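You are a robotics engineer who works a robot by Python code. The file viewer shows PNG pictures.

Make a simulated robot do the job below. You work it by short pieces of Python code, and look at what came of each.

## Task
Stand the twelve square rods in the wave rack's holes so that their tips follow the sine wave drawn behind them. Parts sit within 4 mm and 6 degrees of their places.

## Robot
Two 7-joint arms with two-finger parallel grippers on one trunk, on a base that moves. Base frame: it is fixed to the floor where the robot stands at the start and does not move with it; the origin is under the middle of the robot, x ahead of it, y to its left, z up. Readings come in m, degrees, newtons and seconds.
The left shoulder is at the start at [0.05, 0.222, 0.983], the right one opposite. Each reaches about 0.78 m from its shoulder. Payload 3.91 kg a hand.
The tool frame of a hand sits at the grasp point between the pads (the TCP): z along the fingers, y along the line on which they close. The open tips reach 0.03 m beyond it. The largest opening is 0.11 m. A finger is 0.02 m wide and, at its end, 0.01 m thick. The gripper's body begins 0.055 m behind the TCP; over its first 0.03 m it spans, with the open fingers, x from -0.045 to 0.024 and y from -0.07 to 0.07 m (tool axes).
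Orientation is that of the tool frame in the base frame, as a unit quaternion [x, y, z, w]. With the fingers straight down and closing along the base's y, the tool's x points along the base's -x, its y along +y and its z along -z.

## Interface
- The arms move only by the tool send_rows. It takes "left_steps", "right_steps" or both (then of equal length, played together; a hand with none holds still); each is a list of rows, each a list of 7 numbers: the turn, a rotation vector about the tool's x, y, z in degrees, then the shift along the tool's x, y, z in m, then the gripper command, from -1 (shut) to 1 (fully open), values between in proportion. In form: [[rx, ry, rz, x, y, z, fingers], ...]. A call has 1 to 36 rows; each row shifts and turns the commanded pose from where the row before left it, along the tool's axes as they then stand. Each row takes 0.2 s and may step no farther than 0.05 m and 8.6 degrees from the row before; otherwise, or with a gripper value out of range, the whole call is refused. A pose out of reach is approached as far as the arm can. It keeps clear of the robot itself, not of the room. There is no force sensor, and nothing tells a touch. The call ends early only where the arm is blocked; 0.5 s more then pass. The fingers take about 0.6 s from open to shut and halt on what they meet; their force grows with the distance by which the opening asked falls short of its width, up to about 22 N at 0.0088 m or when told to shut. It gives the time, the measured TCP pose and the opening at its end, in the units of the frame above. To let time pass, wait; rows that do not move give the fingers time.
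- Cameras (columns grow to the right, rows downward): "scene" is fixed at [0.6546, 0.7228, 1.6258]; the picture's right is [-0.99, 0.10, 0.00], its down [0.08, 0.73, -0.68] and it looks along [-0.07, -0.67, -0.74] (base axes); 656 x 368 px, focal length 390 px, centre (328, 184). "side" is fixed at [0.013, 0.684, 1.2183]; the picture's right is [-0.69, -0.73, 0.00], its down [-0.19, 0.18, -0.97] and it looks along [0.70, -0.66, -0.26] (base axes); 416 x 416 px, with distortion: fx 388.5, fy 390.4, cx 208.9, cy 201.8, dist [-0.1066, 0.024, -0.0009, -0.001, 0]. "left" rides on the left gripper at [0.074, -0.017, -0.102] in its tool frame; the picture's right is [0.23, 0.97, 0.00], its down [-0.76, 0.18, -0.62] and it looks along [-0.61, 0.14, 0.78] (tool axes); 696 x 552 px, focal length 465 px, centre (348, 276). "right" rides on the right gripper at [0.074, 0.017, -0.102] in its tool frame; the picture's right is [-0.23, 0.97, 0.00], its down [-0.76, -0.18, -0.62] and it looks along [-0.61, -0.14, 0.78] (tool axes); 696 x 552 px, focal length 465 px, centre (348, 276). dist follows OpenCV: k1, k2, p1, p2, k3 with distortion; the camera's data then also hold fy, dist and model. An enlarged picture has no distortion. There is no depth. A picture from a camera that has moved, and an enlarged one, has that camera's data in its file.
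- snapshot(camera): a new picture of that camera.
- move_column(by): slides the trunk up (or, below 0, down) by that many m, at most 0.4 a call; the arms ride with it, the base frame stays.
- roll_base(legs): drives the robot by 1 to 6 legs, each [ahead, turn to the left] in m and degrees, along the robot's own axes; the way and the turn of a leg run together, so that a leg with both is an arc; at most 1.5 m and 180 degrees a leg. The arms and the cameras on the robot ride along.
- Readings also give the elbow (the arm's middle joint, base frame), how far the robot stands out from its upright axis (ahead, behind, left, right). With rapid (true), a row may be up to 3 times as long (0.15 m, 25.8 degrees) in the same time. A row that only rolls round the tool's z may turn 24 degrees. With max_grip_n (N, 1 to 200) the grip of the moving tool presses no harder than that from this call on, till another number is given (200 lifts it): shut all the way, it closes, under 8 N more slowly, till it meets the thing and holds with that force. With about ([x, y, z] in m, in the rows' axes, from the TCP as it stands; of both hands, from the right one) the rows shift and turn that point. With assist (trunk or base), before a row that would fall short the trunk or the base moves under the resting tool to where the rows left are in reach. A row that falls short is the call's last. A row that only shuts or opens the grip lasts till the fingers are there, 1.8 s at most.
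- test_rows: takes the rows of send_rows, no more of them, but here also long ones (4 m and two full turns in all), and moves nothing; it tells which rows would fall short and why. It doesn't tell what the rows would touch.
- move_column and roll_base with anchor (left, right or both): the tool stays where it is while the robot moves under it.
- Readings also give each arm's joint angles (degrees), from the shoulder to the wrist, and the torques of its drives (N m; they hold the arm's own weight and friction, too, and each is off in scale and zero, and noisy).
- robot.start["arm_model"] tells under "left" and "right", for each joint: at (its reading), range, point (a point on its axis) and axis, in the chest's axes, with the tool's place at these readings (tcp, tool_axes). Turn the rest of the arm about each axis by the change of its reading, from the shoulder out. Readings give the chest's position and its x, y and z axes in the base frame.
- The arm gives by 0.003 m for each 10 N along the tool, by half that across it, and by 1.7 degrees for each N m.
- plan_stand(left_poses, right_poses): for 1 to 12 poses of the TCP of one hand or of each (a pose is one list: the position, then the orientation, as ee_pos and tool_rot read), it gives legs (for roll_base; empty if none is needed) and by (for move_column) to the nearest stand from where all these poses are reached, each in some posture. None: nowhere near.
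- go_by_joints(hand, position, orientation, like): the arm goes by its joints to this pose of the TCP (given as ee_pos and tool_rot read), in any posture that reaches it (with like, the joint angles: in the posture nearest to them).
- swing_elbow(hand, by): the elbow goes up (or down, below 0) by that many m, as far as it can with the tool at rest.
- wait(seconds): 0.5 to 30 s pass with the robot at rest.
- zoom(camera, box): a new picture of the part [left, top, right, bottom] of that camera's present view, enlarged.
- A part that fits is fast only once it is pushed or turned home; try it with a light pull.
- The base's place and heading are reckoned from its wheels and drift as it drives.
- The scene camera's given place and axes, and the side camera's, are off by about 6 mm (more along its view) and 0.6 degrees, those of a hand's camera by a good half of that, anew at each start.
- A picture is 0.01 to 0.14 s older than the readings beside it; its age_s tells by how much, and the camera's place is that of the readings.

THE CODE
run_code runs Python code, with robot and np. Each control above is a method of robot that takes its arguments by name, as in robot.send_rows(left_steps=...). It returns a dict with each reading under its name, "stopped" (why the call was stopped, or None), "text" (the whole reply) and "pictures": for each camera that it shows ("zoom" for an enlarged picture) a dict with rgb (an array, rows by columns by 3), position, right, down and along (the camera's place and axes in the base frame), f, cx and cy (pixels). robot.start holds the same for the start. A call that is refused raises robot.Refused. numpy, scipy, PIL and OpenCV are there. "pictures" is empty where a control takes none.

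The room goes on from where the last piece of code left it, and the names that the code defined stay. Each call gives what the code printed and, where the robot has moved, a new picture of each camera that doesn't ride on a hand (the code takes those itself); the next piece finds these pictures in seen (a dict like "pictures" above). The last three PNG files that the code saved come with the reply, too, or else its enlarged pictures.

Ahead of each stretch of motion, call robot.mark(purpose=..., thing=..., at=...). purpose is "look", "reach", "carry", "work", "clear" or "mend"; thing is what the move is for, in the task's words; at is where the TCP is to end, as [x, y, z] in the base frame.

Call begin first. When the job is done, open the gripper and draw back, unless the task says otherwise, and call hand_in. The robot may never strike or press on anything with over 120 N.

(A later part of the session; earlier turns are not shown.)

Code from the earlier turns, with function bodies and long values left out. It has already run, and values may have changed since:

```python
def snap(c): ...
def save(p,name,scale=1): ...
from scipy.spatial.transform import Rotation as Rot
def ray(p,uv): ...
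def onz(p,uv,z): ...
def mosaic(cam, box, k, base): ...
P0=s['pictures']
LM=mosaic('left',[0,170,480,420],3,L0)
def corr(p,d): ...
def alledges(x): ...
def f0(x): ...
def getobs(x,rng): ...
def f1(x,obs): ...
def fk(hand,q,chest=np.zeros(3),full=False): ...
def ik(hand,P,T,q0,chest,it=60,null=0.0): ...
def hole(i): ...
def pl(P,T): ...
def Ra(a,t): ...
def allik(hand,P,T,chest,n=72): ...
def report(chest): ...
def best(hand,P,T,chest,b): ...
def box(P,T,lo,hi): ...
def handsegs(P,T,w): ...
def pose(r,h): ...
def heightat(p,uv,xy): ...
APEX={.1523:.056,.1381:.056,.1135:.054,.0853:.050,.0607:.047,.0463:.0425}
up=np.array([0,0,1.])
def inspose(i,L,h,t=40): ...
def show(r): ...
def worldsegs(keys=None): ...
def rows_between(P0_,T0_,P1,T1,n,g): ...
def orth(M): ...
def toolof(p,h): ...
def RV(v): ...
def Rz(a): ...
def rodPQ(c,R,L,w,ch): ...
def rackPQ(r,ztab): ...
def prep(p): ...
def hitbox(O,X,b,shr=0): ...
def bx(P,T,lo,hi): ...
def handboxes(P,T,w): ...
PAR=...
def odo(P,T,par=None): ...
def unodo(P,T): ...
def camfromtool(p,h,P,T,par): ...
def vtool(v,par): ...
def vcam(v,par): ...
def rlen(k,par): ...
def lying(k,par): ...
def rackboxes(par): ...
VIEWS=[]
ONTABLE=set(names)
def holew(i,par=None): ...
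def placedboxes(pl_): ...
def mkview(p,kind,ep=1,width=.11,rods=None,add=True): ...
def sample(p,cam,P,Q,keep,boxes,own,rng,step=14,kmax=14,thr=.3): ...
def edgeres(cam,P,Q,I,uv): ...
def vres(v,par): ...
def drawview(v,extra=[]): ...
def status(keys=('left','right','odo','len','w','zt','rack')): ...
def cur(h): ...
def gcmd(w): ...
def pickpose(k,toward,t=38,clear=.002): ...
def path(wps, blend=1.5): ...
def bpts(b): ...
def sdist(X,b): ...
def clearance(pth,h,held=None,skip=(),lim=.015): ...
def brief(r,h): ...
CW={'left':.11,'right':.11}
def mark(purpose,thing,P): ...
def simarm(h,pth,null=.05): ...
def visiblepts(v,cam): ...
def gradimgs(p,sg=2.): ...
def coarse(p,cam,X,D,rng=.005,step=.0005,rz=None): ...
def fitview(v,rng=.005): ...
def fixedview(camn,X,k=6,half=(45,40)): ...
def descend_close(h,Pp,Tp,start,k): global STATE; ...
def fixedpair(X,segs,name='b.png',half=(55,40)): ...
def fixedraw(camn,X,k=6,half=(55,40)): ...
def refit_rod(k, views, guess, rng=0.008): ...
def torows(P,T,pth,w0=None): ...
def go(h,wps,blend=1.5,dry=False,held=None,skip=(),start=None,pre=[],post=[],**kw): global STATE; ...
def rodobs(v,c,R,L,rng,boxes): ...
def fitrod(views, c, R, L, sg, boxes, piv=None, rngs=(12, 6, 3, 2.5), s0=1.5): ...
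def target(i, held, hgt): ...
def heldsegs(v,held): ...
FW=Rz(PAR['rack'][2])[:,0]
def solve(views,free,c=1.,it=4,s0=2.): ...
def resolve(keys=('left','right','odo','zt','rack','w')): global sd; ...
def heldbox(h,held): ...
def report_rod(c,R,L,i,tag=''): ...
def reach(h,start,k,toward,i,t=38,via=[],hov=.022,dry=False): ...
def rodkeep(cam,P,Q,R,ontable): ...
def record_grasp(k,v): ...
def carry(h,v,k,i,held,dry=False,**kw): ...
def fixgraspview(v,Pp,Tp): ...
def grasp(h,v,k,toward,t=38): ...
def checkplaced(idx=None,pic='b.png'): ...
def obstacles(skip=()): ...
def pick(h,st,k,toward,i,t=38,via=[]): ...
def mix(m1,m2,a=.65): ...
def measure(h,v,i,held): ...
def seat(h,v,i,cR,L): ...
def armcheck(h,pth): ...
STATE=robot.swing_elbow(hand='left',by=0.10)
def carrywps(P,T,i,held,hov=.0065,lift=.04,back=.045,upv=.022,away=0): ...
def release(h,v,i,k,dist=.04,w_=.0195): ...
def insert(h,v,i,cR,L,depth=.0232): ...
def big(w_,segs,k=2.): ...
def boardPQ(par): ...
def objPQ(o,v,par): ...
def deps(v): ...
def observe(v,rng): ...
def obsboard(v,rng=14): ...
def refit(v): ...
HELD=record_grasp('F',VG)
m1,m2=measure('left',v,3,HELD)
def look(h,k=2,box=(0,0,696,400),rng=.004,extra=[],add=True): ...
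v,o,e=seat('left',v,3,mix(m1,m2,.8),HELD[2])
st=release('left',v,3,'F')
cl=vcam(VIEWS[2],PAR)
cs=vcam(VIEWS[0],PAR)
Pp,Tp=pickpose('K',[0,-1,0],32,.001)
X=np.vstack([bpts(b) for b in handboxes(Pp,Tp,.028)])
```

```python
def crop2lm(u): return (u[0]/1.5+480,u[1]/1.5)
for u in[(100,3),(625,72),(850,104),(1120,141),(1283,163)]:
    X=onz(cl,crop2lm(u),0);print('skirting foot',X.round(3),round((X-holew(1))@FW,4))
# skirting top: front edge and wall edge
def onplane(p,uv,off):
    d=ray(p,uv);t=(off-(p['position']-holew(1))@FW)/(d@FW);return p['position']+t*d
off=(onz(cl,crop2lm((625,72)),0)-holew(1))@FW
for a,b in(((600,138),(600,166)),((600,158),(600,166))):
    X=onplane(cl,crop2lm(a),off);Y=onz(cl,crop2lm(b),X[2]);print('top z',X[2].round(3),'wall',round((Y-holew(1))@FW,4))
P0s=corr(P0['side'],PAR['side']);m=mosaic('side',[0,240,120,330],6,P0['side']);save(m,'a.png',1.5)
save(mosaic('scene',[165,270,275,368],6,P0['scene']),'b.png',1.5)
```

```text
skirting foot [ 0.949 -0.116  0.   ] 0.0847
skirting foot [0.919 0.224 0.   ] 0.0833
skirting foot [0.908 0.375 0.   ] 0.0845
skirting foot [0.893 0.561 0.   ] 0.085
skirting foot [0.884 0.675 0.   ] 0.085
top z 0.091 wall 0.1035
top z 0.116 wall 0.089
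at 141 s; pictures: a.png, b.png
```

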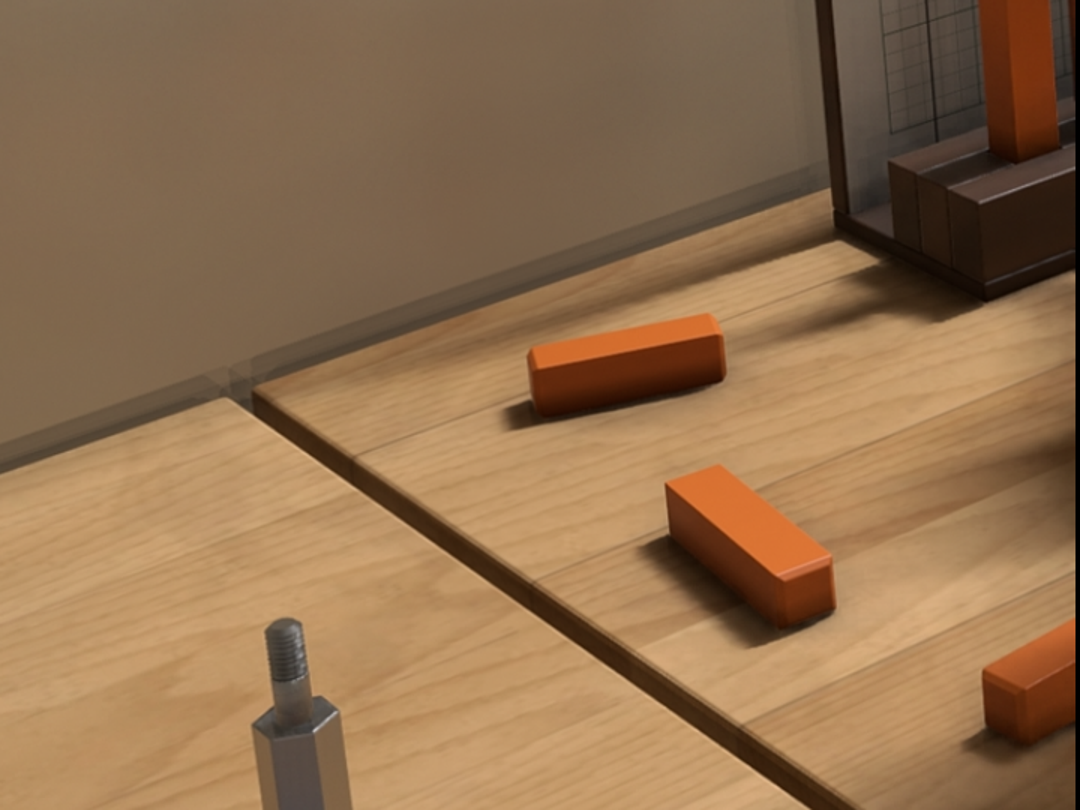

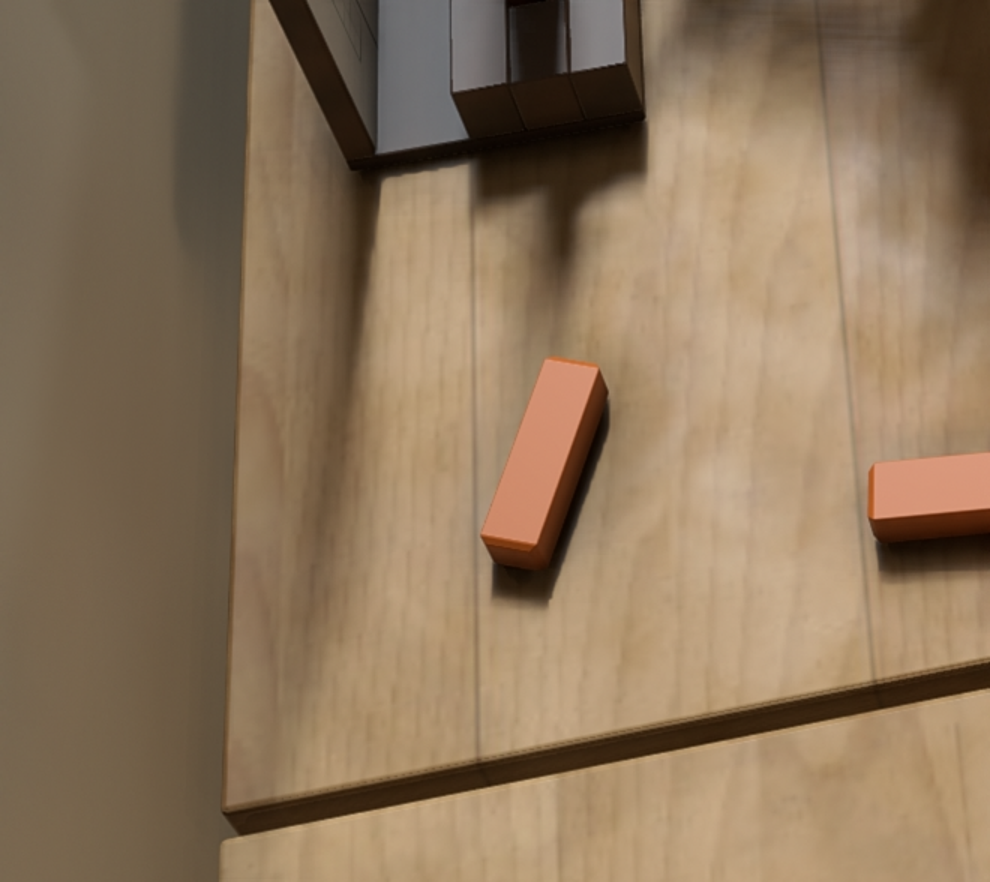

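```python
_obs1=obstacles
def obstacles(skip=()):
    o=_obs1(skip);o['wall']=bx(holew(1),Rz(PAR['rack'][2]),[.096,-1,-.5],[.3,1,1]);return o
Kold=PAR['K'].copy()
def Kturned(dl):
    c,R=lying('K',{**PAR,'K':Kold});d=R[:,0]*np.sign(-R[1,0]);pv=c+d*(rlen('K',PAR)/2-APEX[.0463]+.007)
    cn=pv+Rz(np.radians(dl))@(c-pv);return np.r_[cn[:2],Kold[2]+np.radians(dl)]
for dl,t in((10,32),(14,32),(14,35),(17,35)):
    PAR['K']=Kturned(dl);Pp,Tp=pickpose('K',[0,-1,0],t,.001);PAR['K']=Kold.copy()
    print(dl,t,'wrist to wall',round(.096-(Pp-Tp[:,2]*.19-holew(1))@FW,3),{k:float(a) for k,(a,b) in clearance([(Pp+up*.02,Tp,.03),(Pp,Tp,.03)],'left',lim=.05).items()})
PAR['K']=Kturned(14);PK,TK=pickpose('K',[0,-1,0],34,.001);PAR['K']=Kold.copy()
rv=Rot.from_matrix(st[1].T@TK).as_rotvec()
wpsK=[(np.array([.765,.31,.905]),st[1]@RV(rv*.55),.03),(PK+up*.05,TK,.03),(PK+up*.022,TK,.03,.025)]
pth=go('left',wpsK,blend=2,start=st,dry=True);armcheck('left',pth);print(clearance(pth,'left',lim=.04))
```

```text
10 32 wrist to wall 0.064 {'body-wall': 14.1, 'fing-table': 1.0, 'fing-K': 6.0, 'fing-wall': 45.8, 'cam-wall': 34.0}
14 32 wrist to wall 0.072 {'body-wall': 22.6, 'fing-table': 1.0, 'fing-K': 5.1, 'fing-wall': 49.2, 'cam-wall': 37.5}
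14 35 wrist to wall 0.071 {'body-wall': 21.9, 'fing-table': 1.0, 'fing-K': 5.3, 'fing-wall': 48.7, 'cam-wall': 36.6}
17 35 wrist to wall 0.077 {'body-wall': 26.7, 'fing-table': 1.0, 'fing-K': 4.6, 'cam-wall': 39.8}
18 rows; every row is in reach {'fing-K': (10.8, 18.0)}
  arm: end q [ 80.  50. -90.  44. 125. -87.  77.] margin 17 lowest elbow 1.059 end elbow [0.56 0.44 1.06] forearm axis to {'wall': 0.071}
{'fing-in4': (np.float64(19.3), 0.0), 'fing-in1': (np.float64(19.8), 4.0), 'fing-in2': (np.float64(18.7), 0.0), 'fing-in3': (np.float64(18.0), 0.5), 'body-wall': (np.float64(22.1), 16.0), 'fing-K': (np.float64(10.8), 17.0), 'fing-table': (np.float64(23.0), 17.0), 'cam-wall': (np.float64(36.9), 16.0)}
at 141 s; pictures: scene, side
```

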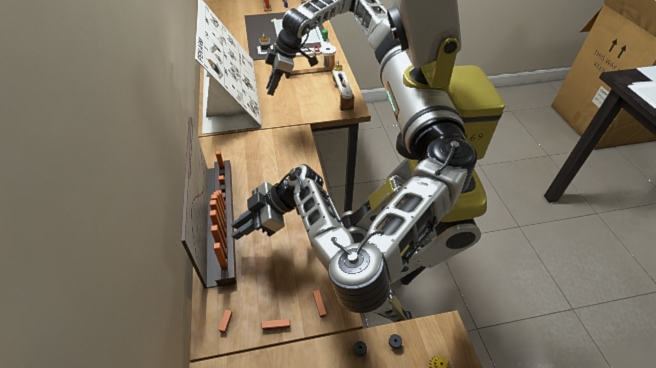

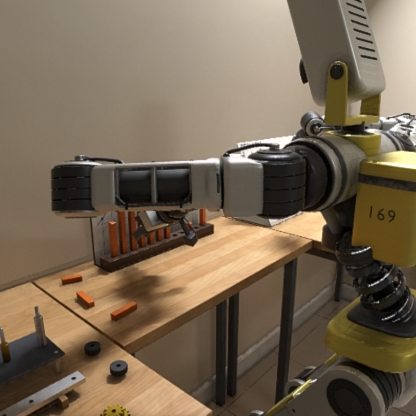

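```python
mark('reach','46 mm rod for hole 9',PK)
go('left',wpsK,blend=2,start=st)
v=look('left');save(drawview(v,handsegs(*vtool(v,PAR),STATE['left_width'])[:24]+list(zip(*objPQ('K',v,PAR)))),'a.png')
print(((PK-vtool(v,PAR)[0])*1000).round(1))
save(fixedview('scene',PK+up*.1,4,(70,45)),'b.png',1.5)
```

```text
18 rows; every row is in reach {'fing-K': (10.8, 18.0)}
t 144.6 stop None left [0.8322, 0.3831, 0.8535] w 0.0297 q [78.1, 50.7, -86.0, 44.5, 121.9, -87.6, 77.8] elbow [0.5583, 0.4384, 1.0561] chest [0.3068, 0.0011, 1.0976]
  off mm [-0.8 -0.4 -0.1] deg [0.11 0.22 0.1 ]
coarse [1.6 0.1 0.8] 0.3 fit [-1.2 -0.1  0.9 -0.5 -0.1  0.4] 60 0.15
[  0.6  -0.3 -22.4]
at 145 s; pictures: scene, side, a.png, b.png
```

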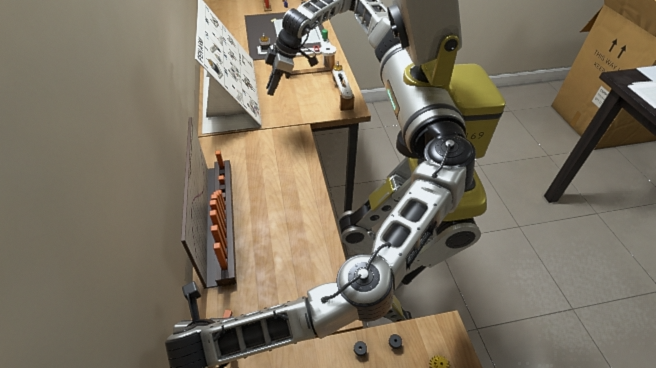

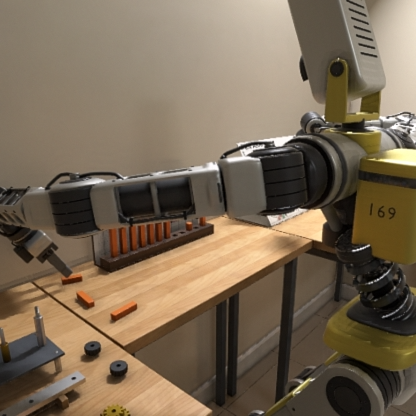

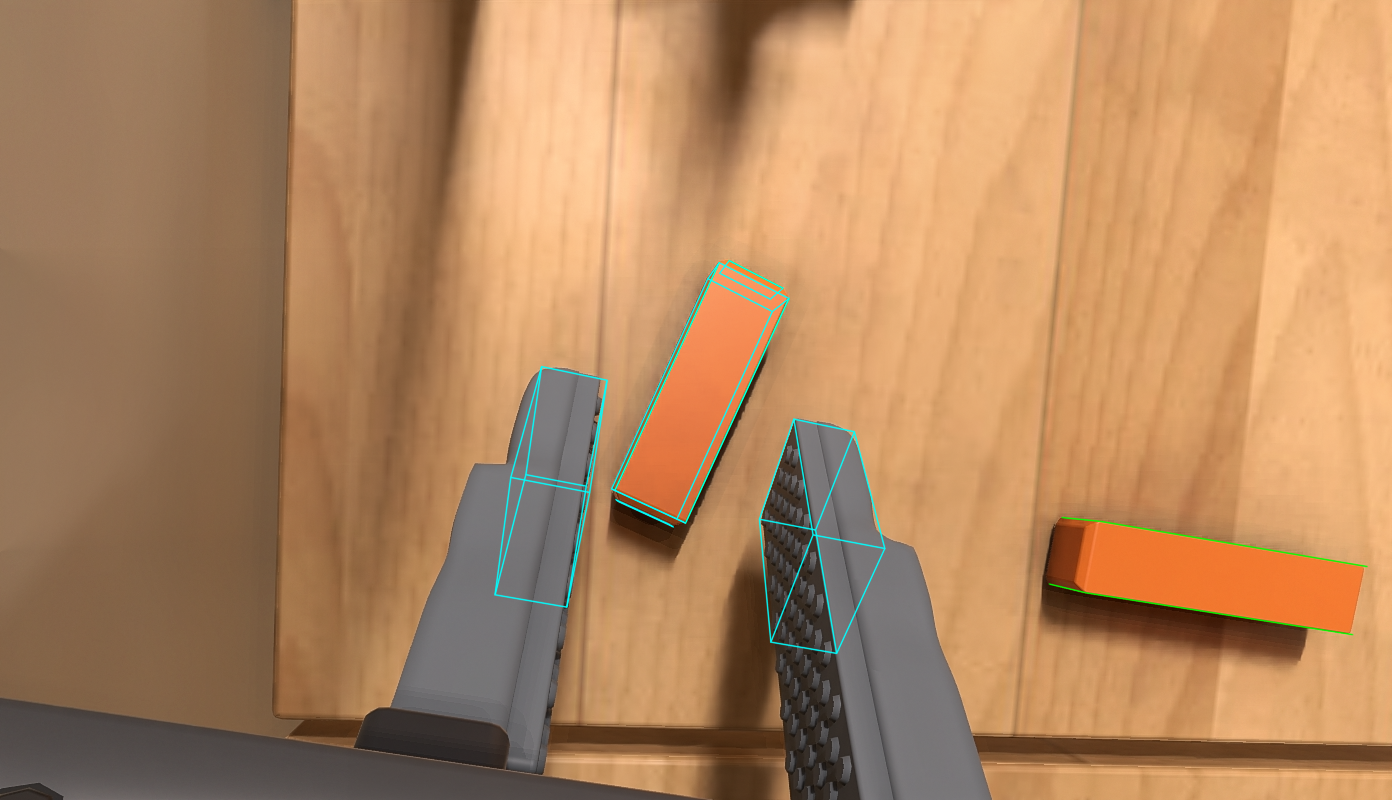

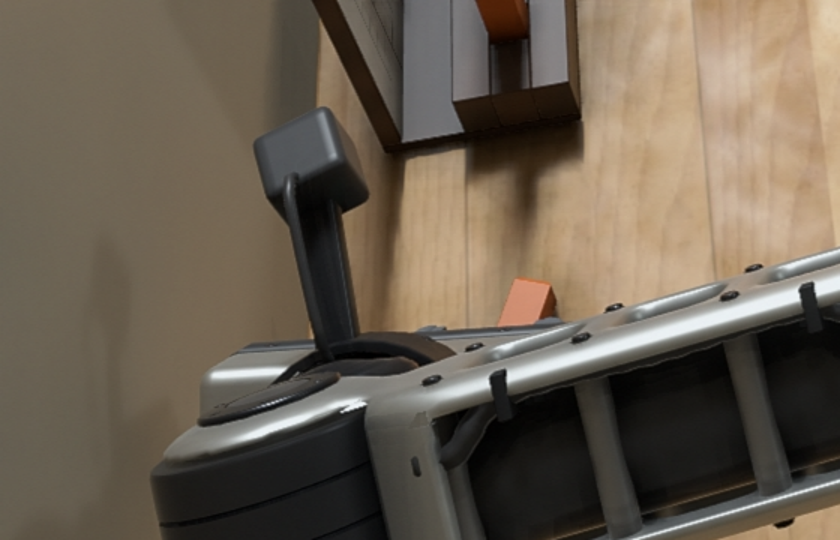

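```python
go('left',[(PK,TK,.03,.018)],start=vtool(v,PAR),skip=('K',),post=[[0,0,0,0,0,0,gcmd(.03)],[0,0,0,0,0,0,-1]],max_grip_n=7);CW['left']=0.
ONTABLE.discard('K')
for w_ in VIEWS:
    if 'K' in w_['rods']: w_['rods'].remove('K');w_['obs'].pop('K',None)
PAR['K']=Kturned(14)
VG=look('left',extra=[(*lying('K',PAR),np.array([.04,.012,.009]))],rng=.003);fixgraspview(VG,PK,TK)
HELD=record_grasp('K',VG);save(drawview(VG,heldsegs(VG,HELD)),'c.png')
```

```text
5 rows; every row is in reach {'fing-table': (1.0, 3.0)}
t 147.3 stop None left [0.8341, 0.3832, 0.8306] w 0.0138 q [75.5, 49.0, -85.5, 41.8, 121.8, -86.2, 75.5] elbow [0.5603, 0.4331, 1.0452] chest [0.3068, 0.0011, 1.0976]
  off mm [ 1.1 -0.3 -1. ] deg [0.11 0.22 0.1 ]
coarse [3.4 0.2 2.6] 0.3 fit [-1.2 -0.3 -0.2 -0.7  0.1 -1.4] 24 0.16
  rod fit d [-0.41  0.18 -0.44] [0.   0.01 0.31] sd [0.1 0.2 0.3 2.  2.  5.9] [48] 0.13
  in tool [ 9.09 -0.28 36.28] [ 0.8289 -0.0054  0.5593] axis off 5.47 apex from foot 42.79
at 147 s; pictures: scene, side, c.png
```

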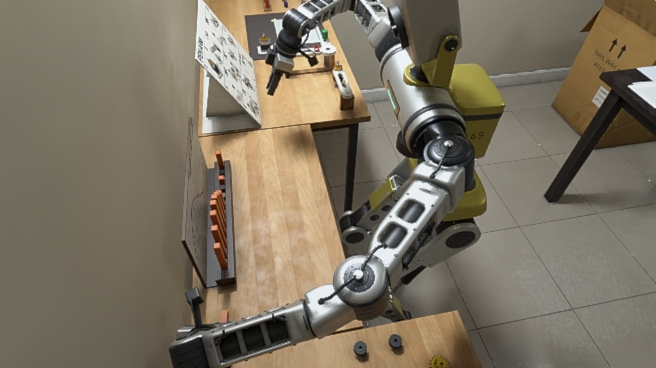

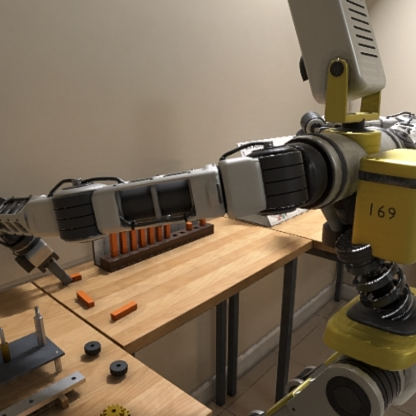

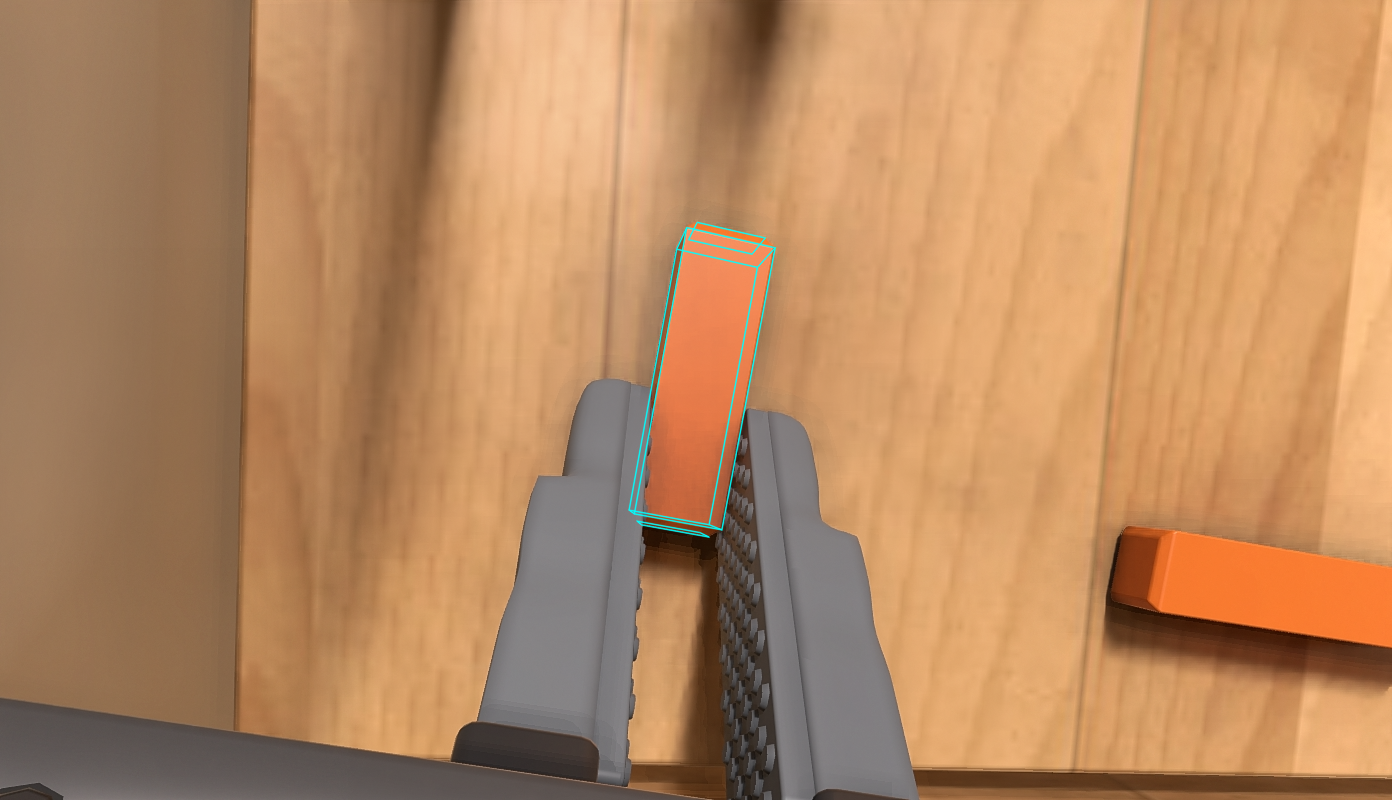

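```python
def carrywps(P,T,i,held,hov=.0065,lift=.04,back=.045,upv=.022,away=0,via=None):
    Ph,Th=target(i,held,hov);rv=Rot.from_matrix(T.T@Th).as_rotvec()
    mid=[] if via is None else [(np.array(via[0]),T@RV(rv*via[1]),0.)]
    return [(P+up*lift-FW*away,T@RV(rv*.04),0.,.025)]+mid+[(Ph-FW*back+up*upv,Th,0.),(Ph,Th,0.,.02)]
kw=dict(away=.015,via=([.755,.29,.895],.35),back=.05,hov=.007)
pth=carry('left',VG,'K',9,HELD,dry=True,**kw);armcheck('left',pth);print(clearance(pth[1:-4],'left',HELD,lim=.035))
Pb,Tb=target(9,HELD,-.0232);print(clearance([(Pb+up*.02,Tb,0),(Pb,Tb,0)],'left',None,lim=.05),Pb)
```

```text
21 rows; every row is in reach {'fing-table': (1.0, 0.0), 'rod-table': (-0.5, 0.0), 'rod-rack': (7.0, 21.0), 'rod-in10': (14.9, 21.0), 'fing-in10': (11.4, 21.0)}
  arm: end q [  91.    9. -110.   99.   31.  -83.  109.] margin 23 lowest elbow 1.05 end elbow [0.65 0.25 1.09] forearm axis to {'post': 0.13, 'wall': 0.074}
{'body-wall': (np.float64(31.3), 0.0), 'fing-table': (np.float64(22.7), 0.0), 'rod-table': (np.float64(20.1), 0.0), 'rod-rack': (np.float64(32.7), 15.0)}
{'fing-rack': (np.float64(2.9), 1.0), 'fing-board': (np.float64(38.0), 0.0), 'fing-in7': (np.float64(30.8), 0.0), 'fing-in10': (np.float64(5.6), 1.0), 'fing-table': (np.float64(32.6), 1.0), 'cam-table': (np.float64(32.3), 1.0)} [ 0.82953478 -0.00533453  0.85784937]
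at 147 s; pictures: scene, side
```

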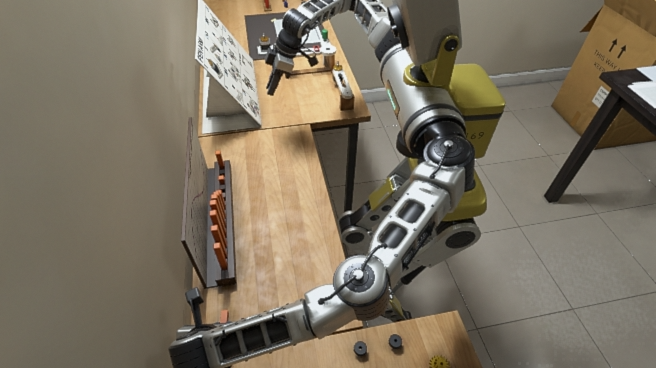

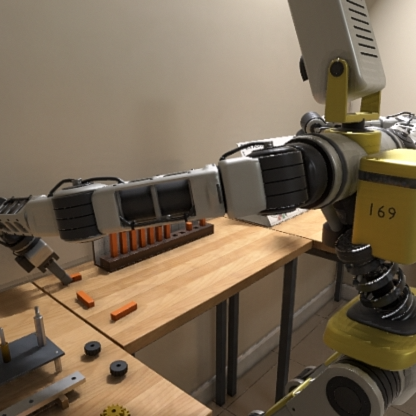

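```python
v=carry('left',VG,'K',9,HELD,**kw)
m1,m2=measure('left',v,9,HELD)
fixedpair(holew(9)+up*.03,list(zip(*rodPQ(*mix(m1,m2),HELD[2],*PAR['w']))),half=(36,30))
```

```text
21 rows; every row is in reach {'fing-table': (1.0, 0.0), 'rod-table': (-0.5, 0.0), 'rod-rack': (7.0, 21.0), 'rod-in10': (14.9, 21.0), 'fing-in10': (11.4, 21.0)}
t 152.0 stop None left [0.8297, -0.0044, 0.8871] w 0.0137 q [89.9, 9.7, -109.4, 99.3, 30.5, -83.6, 108.5] elbow [0.6513, 0.2519, 1.0857] chest [0.3052, 0.0006, 1.0966]
  off mm [ 1.6  0.5 -0.9] deg [-0.03  0.13  0.2 ]
  board only [-0.8 -1.1 -0.3  0.2  0.1  0. ] 64 [10 11 12 14 18 19 20 21 22 23]
  refit [-0.7 -1.1 -0.1  0.   1.1  0.1] {'rack': 58, 'board': 64} 0.24
  predicted bottom rel hole (fwd,left,up) [-0.08 -0.92  6.47] tilt [-0.03  0.05  0.15]
  rod fit d [-0.04  0.16  0.06] [-0.01 -0.02  0.03] sd [0.1 0.1 0.2 2.  2.9 3.2] [48] 0.2
  hand cam bottom rel hole (fwd,left,up) [-0.15 -1.1   6.51] tilt [-0.06  0.07  0.15]
  rod fit d [ 0.02 -0.01  0.12] [-0.   -0.04 -0.  ] sd [0.3 0.2 0.3 2.  7.1 2. ] [10] 0.26
  scene cam bottom rel hole (fwd,left,up) [-0.29 -1.09  6.49] tilt [-0.05  0.11  0.15]
at 152 s; pictures: scene, side, a.png, b.png
```

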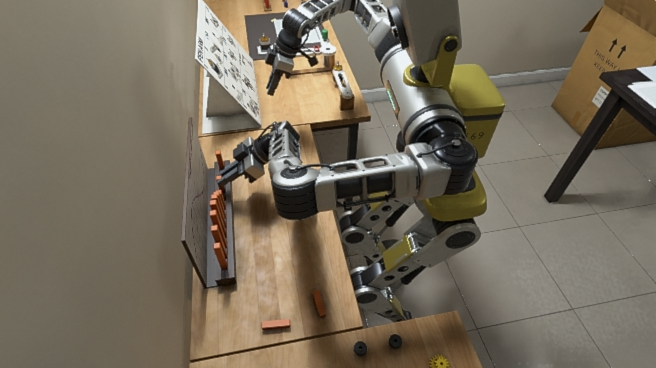

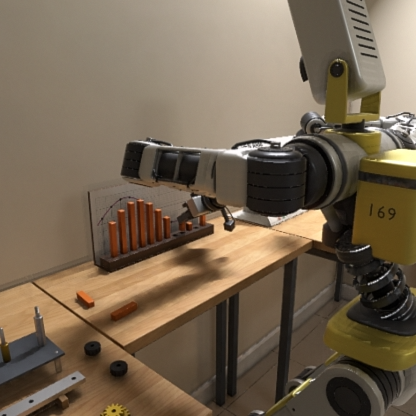

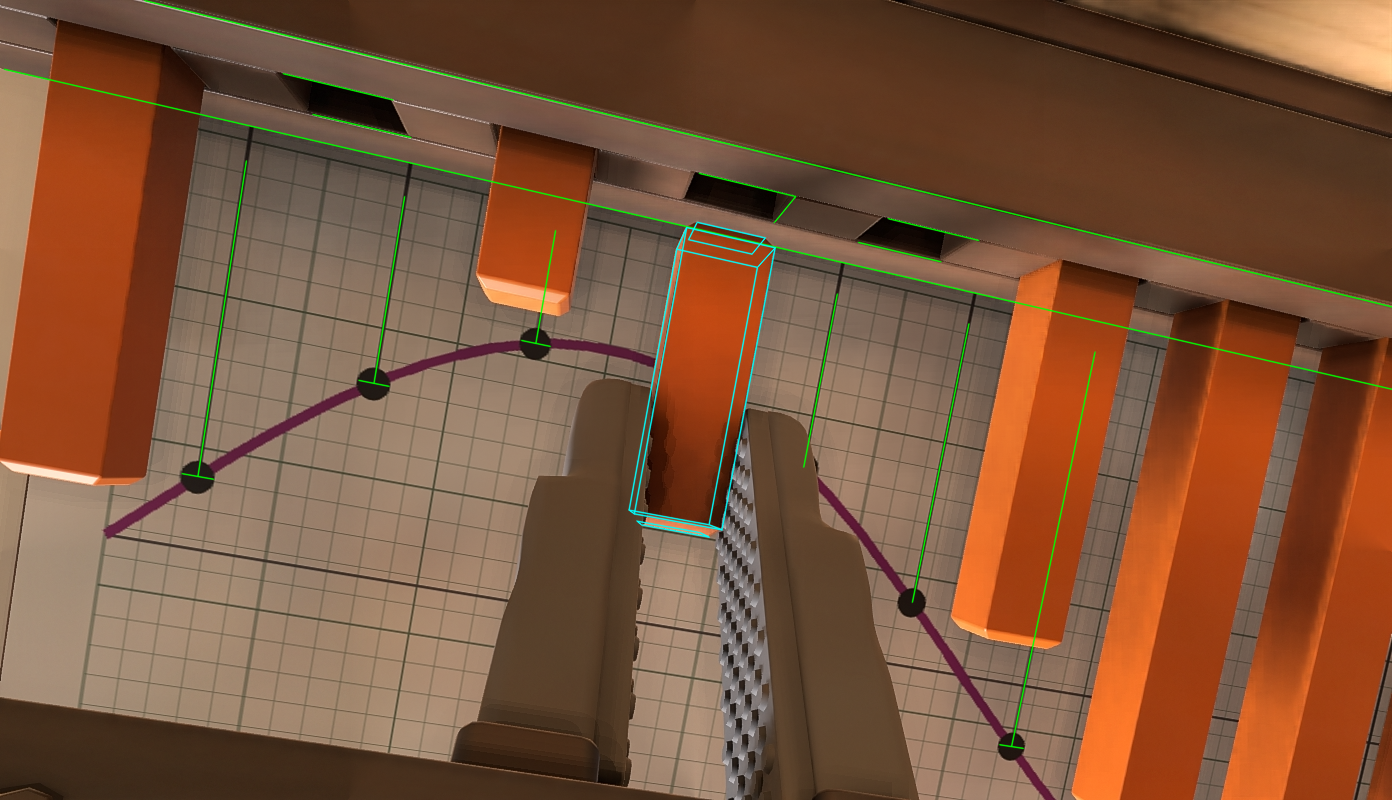

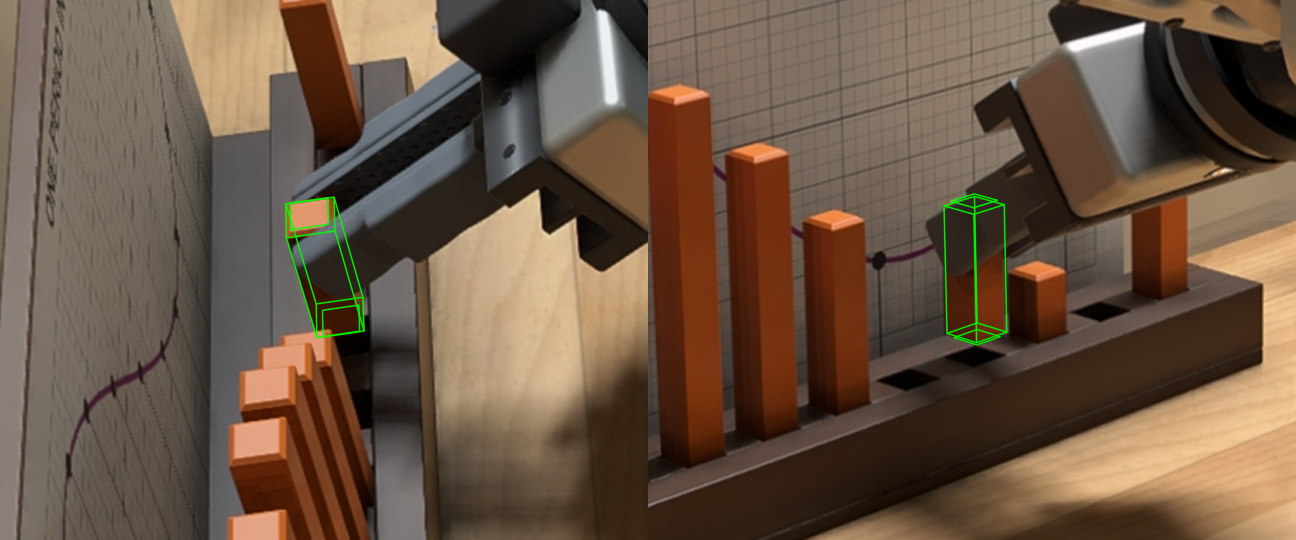

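```python
v,o,e=seat('left',v,9,mix(m1,m2),HELD[2])
```

```text
6 rows; every row is in reach {'fing-in10': (5.8, 6.0), 'rod-rack': (-14.9, 5.5), 'rod-in10': (13.8, 0.0), 'fing-rack': (2.9, 6.0), 'rod-table': (6.5, 6.0)}
t 153.7 stop None left [0.829, -0.0041, 0.8571] w 0.0137 q [87.8, 8.4, -113.2, 97.0, 28.1, -81.4, 111.7] elbow [0.6536, 0.2441, 1.0787] chest [0.3063, 0.0008, 1.0978]
  off mm [ 0.8  0.7 -0.7] deg [-0.1   0.02  0.06]
  board only [-0.1 -0.8  0.4 -0.5  0.1  0.2] 37 [12 20 21 22 23]
  refit [-0.1 -0.8  0.6 -0.8  0.5  0.4] {'rack': 58, 'board': 37} 0.34
  seated (by hand pose) bottom rel hole (fwd,left,up) [  0.17  -0.05 -22.79] tilt [-0.07  0.1   0.15]
at 154 s; pictures: scene, side, a.png, b.png
```

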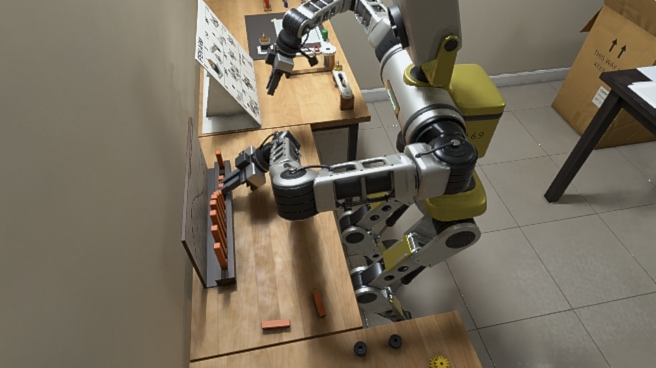

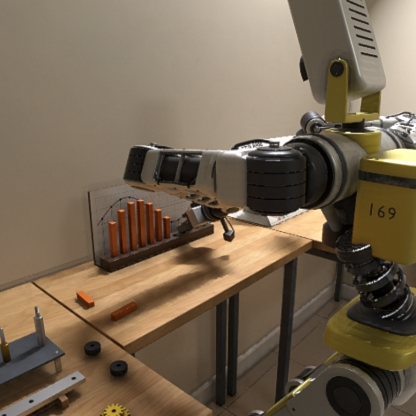

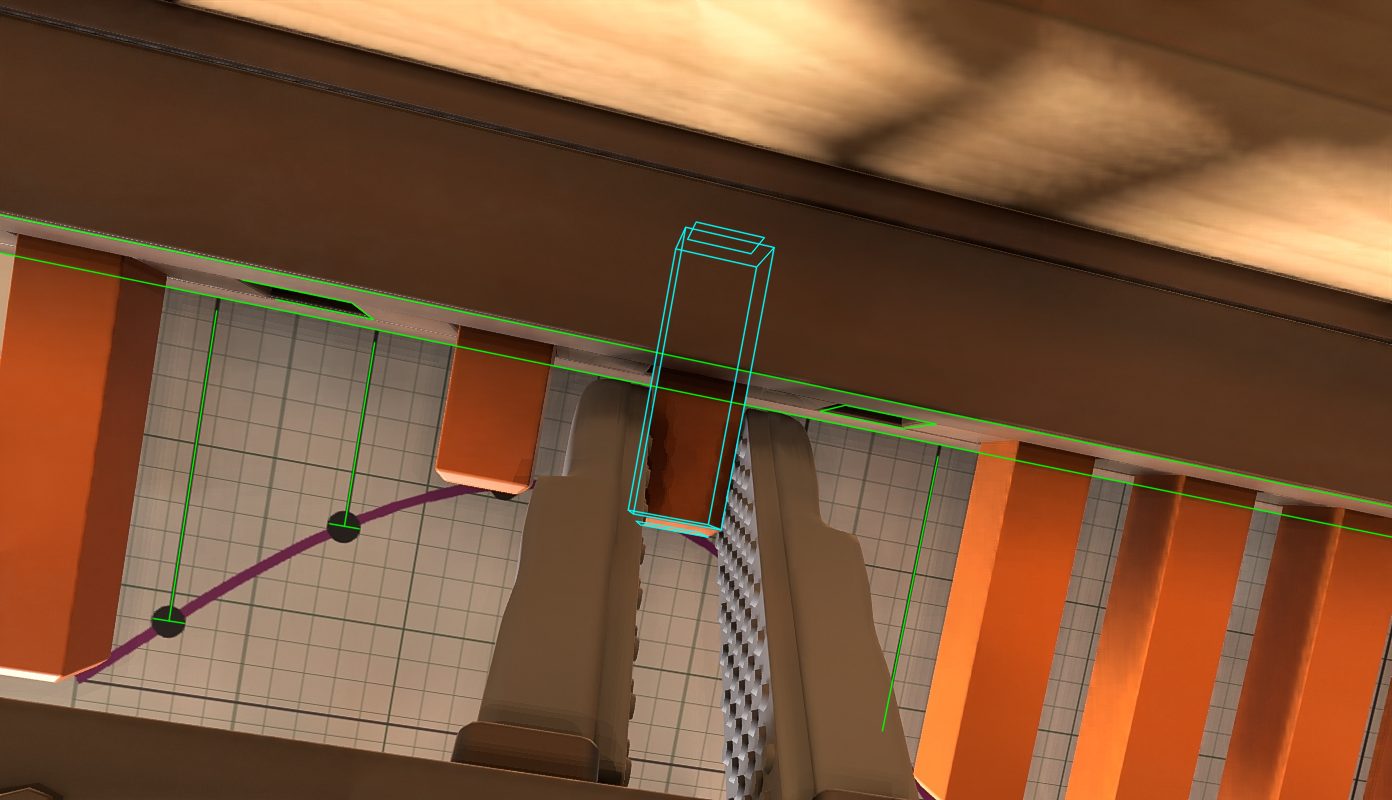

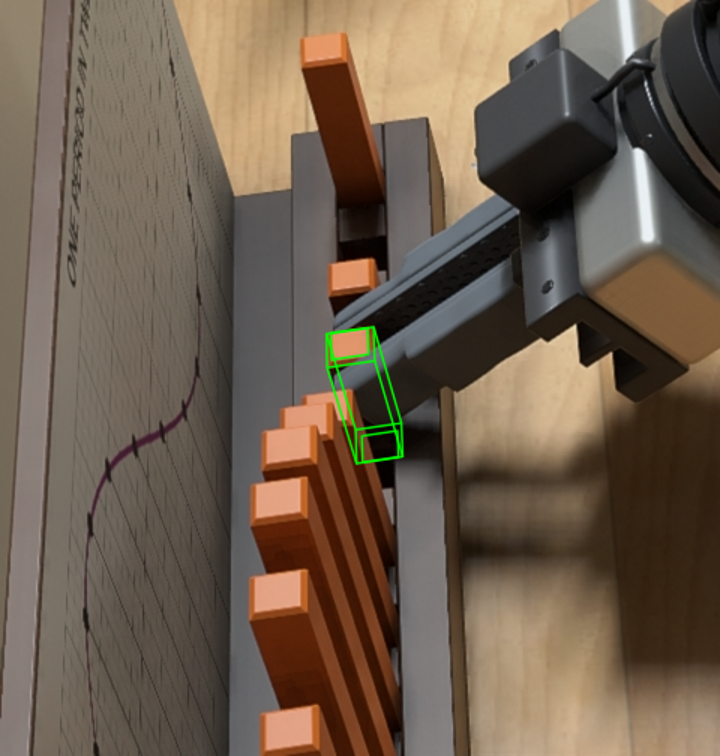

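```python
st=release('left',v,9,'K')
ch=np.array(STATE['chest position'])
for nm,tw in(('L+x',[1,0,0]),('L-x',[-1,0,0])):
  for t in(30,38):
    Pp,Tp=pickpose('L',tw,t,.001);r_=allik('left',Pp,Tp,ch,48);print(nm,t,{k:float(a) for k,(a,b) in clearance([(Pp+up*.02,Tp,.028),(Pp,Tp,.028)],'left',lim=.05).items()})
    if r_ is None:continue
    q,el,mg=r_
    for i in np.where((mg>-25)&(q[:,5]<0)&(el[:,2]>.96)&(q[:,1]<100)&(q[:,1]>0))[0]:print('   ',q[i].round(),round(mg[i]),el[i].round(2))
pth=reach('left',st,'J',[0,-1,0],11,t=33,dry=True);armcheck('left',pth);print(clearance(pth,'left',lim=.06))
```

```text
4 rows; every row is in reach {'fing-rack': (3.3, 0.0), 'fing-in10': (2.5, 1.0)}
t 155.1 stop None left [0.7973, -0.0067, 0.8788] w 0.0194 q [89.4, 9.1, -110.8, 104.9, 29.7, -88.5, 112.9] elbow [0.6517, 0.2517, 1.0891] chest [0.3065, 0.0007, 1.0976]
  off mm [ 1.8  1.  -1.9] deg [0.03 0.08 0.05]
L+x 30 {'fing-table': 1.0, 'fing-L': 7.0, 'body-J': 43.3}
    [ -16.   66.    8.  124.   51.  -69. -151.] 20 [0.34 0.5  0.98]
    [ -19.   72.    7.  124.   53.  -64. -147.] 20 [0.35 0.51 1.01]
    [ -22.   79.    6.  124.   54.  -58. -142.] 20 [0.35 0.52 1.04]
    [ -27.   85.    8.  124.   55.  -53. -137.] 20 [0.36 0.52 1.07]
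    [ 175.   88.  162.  124.   55.  -47. -132.] -15 [0.38 0.52 1.1 ]
    [ 151.   62.  171.  124.   44.  -26. -103.] -24 [0.44 0.49 1.21]
    [149.  56. 169. 124.  36. -22. -90.] -22 [0.46 0.47 1.23]
    [146.  50. 167. 124.  23. -19. -73.] -20 [0.48 0.45 1.25]
    [144.  43. 165. 124.   6. -17. -52.] -18 [0.5  0.43 1.26]
    [142.  37. 163. 124. -13. -17. -29.] -16 [0.52 0.41 1.27]
    [139.  31. 161. 124. -28. -20.  -9.] -14 [0.54 0.38 1.28]
    [137.  25. 158. 124. -39. -23.   7.] -11 [0.55 0.35 1.28]
    [134.  19. 156. 124. -46. -28.  18.] -9 [0.57 0.33 1.28]
    [131.  13. 153. 124. -51. -33.  27.] -6 [0.59 0.3  1.27]
    [128.   7. 150. 124. -53. -38.  34.] -3 [0.6  0.27 1.26]
    [124.   1. 146. 124. -54. -44.  40.] 1 [0.61 0.24 1.25]
    [  -5.   92.  -18.  124.   55.  -47. -132.] 20 [0.38 0.52 1.1 ]
    [ -21.   98.   -6.  124.   54.  -42. -127.] 20 [0.39 0.52 1.13]
L+x 38 {'fing-table': 1.0, 'fing-L': 7.0, 'body-J': 32.5, 'body-table': 46.4, 'fing-J': 48.1}
    [ -28.   64.   16.  128.   44.  -59. -149.] 16 [0.31 0.49 0.98]
    [ -33.   70.   16.  128.   44.  -54. -143.] 16 [0.32 0.5  1.01]
    [ -40.   76.   20.  128.   43.  -49. -137.] 16 [0.33 0.51 1.04]
    [ -56.   82.   32.  128.   42.  -45. -130.] 10 [0.34 0.52 1.07]
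    [ 165.   76.  160.  128.   30.  -32. -103.] -13 [0.39 0.51 1.15]
    [157.  70. 164. 128.  23. -29. -92.] -17 [0.41 0.5  1.18]
    [153.  64. 164. 128.  14. -27. -78.] -17 [0.43 0.49 1.2 ]
    [149.  57. 164. 128.   4. -26. -63.] -17 [0.45 0.48 1.22]
    [146.  51. 163. 128.  -7. -26. -47.] -16 [0.48 0.46 1.24]
    [143.  45. 162. 128. -17. -28. -33.] -15 [0.5  0.44 1.25]
    [140.  38. 160. 128. -26. -30. -19.] -13 [0.52 0.41 1.26]
    [137.  32. 158. 128. -32. -34.  -8.] -11 [0.54 0.39 1.27]
    [134.  26. 156. 128. -37. -37.   2.] -9 [0.56 0.36 1.27]
    [131.  20. 154. 128. -40. -42.  10.] -7 [0.58 0.33 1.27]
    [128.  14. 151. 128. -42. -46.  17.] -4 [0.59 0.31 1.26]
    [125.   8. 149. 128. -44. -51.  24.] -2 [0.61 0.28 1.25]
    [121.   3. 145. 128. -44. -56.  30.] 2 [0.62 0.25 1.24]
    [ 124.   98. -148.  128.   42.  -45. -130.] -1 [0.34 0.52 1.07]
    [  62.   94.  -90.  128.   39.  -40. -122.] 16 [0.36 0.52 1.1 ]
    [   1.   98.  -32.  128.   35.  -36. -114.] 16 [0.37 0.52 1.13]
L-x 30 {'body-wall': 21.5, 'fing-table': 1.0, 'fing-L': 7.0}
    [  53.   40.  -40.   65.   60. -127.   11.] -12 [0.55 0.41 0.97]
    [  57.   43.  -49.   65.   68. -124.   13.] -9 [0.55 0.42 0.98]
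    [  61.   45.  -58.   65.   75. -120.   15.] -5 [0.56 0.42 1.  ]
    [  66.   47.  -68.   65.   82. -116.   16.] -1 [0.56 0.43 1.02]
    [  72.   48.  -79.   65.   88. -112.   16.] 3 [0.56 0.43 1.04]
    [  78.   49.  -90.   65.   95. -108.   16.] 7 [0.56 0.43 1.05]
    [  84.   48. -100.   65.  101. -104.   15.] 11 [0.57 0.43 1.07]
    [  90.   47. -111.   65.  107. -100.   14.] 15 [0.57 0.43 1.09]
    [  95.   46. -121.   65.  113.  -96.   13.] 19 [0.58 0.42 1.11]
    [  99.   43. -131.   65.  119.  -92.   11.] 16 [0.58 0.42 1.12]
    [ 103.   40. -140.   65.  125.  -89.    9.] 7 [0.59 0.41 1.14]
    [ 106.   37. -148.   65.  132.  -86.    7.] -1 [0.6  0.39 1.15]
    [ 108.   34. -156.   65.  138.  -83.    4.] -9 [0.6  0.38 1.16]
    [ 110.   30. -163.   65.  145.  -80.    0.] -16 [0.61 0.37 1.17]
    [ 111.   26. -170.   65.  152.  -78.   -3.] -23 [0.61 0.35 1.18]
    [111.  14. 171.  65. 174. -74. -15.] -24 [0.63 0.3  1.18]
    [ 110.   11.  165.   65. -179.  -74.  -19.] -18 [0.64 0.28 1.18]
    [ 109.    7.  159.   65. -171.  -75.  -24.] -12 [0.64 0.27 1.18]
    [ 107.    3.  153.   65. -164.  -75.  -28.] -6 [0.64 0.25 1.17]
L-x 38 {'body-wall': -6.1, 'fing-table': 1.0, 'fing-L': 7.0, 'body-table': 46.4}
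    [  56.   33.  -36.   52.   50. -133.    3.] -18 [0.58 0.37 0.97]
    [  58.   35.  -44.   52.   58. -131.    6.] -16 [0.58 0.38 0.98]
    [  61.   38.  -53.   52.   66. -128.    8.] -13 [0.58 0.39 0.99]
    [  65.   39.  -62.   52.   74. -125.    9.] -10 [0.58 0.4  1.  ]
    [  69.   41.  -71.   52.   81. -121.   10.] -6 [0.58 0.4  1.02]
    [  73.   41.  -81.   52.   88. -118.   11.] -3 [0.58 0.4  1.03]
    [  77.   42.  -90.   52.   94. -115.   11.] 0 [0.59 0.41 1.05]
    [  82.   41. -100.   52.  101. -111.   10.] 4 [0.59 0.4  1.06]
    [  86.   40. -109.   52.  107. -108.    9.] 7 [0.59 0.4  1.07]
    [  90.   39. -119.   52.  114. -105.    8.] 10 [0.6  0.4  1.09]
    [  93.   37. -128.   52.  120. -102.    7.] 13 [0.6  0.39 1.1 ]
    [  96.   35. -136.   52.  126.  -99.    5.] 11 [0.61 0.38 1.11]
    [  99.   33. -144.   52.  133.  -97.    2.] 3 [0.61 0.37 1.12]
    [ 101.   30. -152.   52.  139.  -94.    0.] -5 [0.62 0.36 1.13]
    [ 102.   27. -160.   52.  146.  -92.   -3.] -13 [0.62 0.35 1.14]
    [ 103.   24. -167.   52.  153.  -90.   -6.] -20 [0.63 0.34 1.14]
    [103.  11. 166.  52. 180. -87. -18.] -19 [0.64 0.28 1.14]
    [ 102.    8.  160.   52. -173.  -87.  -22.] -13 [0.65 0.27 1.14]
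    [ 101.    5.  153.   52. -167.  -88.  -25.] -6 [0.65 0.26 1.14]
    [  99.    2.  146.   52. -160.  -89.  -28.] 1 [0.65 0.25 1.13]
19 rows; every row is in reach {'fing-J': (11.5, 19.0)}
  arm: end q [ 75.  98. -93. 114. 118. -61. 102.] margin 13 lowest elbow 1.073 end elbow [0.33 0.52 1.1 ] forearm axis to {'post': 0.11}
{'fing-table': (np.float64(23.0), 18.0), 'fing-rack': (np.float64(32.2), 0.0), 'fing-in7': (np.float64(30.8), 0.5), 'fing-in10': (np.float64(29.9), 0.0), 'fing-in6': (np.float64(43.5), 1.5), 'fing-in9': (np.float64(28.5), 0.0), 'cam-table': (np.float64(57.8), 0.0), 'fing-in5': (np.float64(56.5), 2.5), 'fing-J': (np.float64(11.5), 18.0), 'fing-L': (np.float64(47.5), 18.0), 'body-post': (np.float64(39.7), 18.0)}
at 155 s; pictures: scene, side
```

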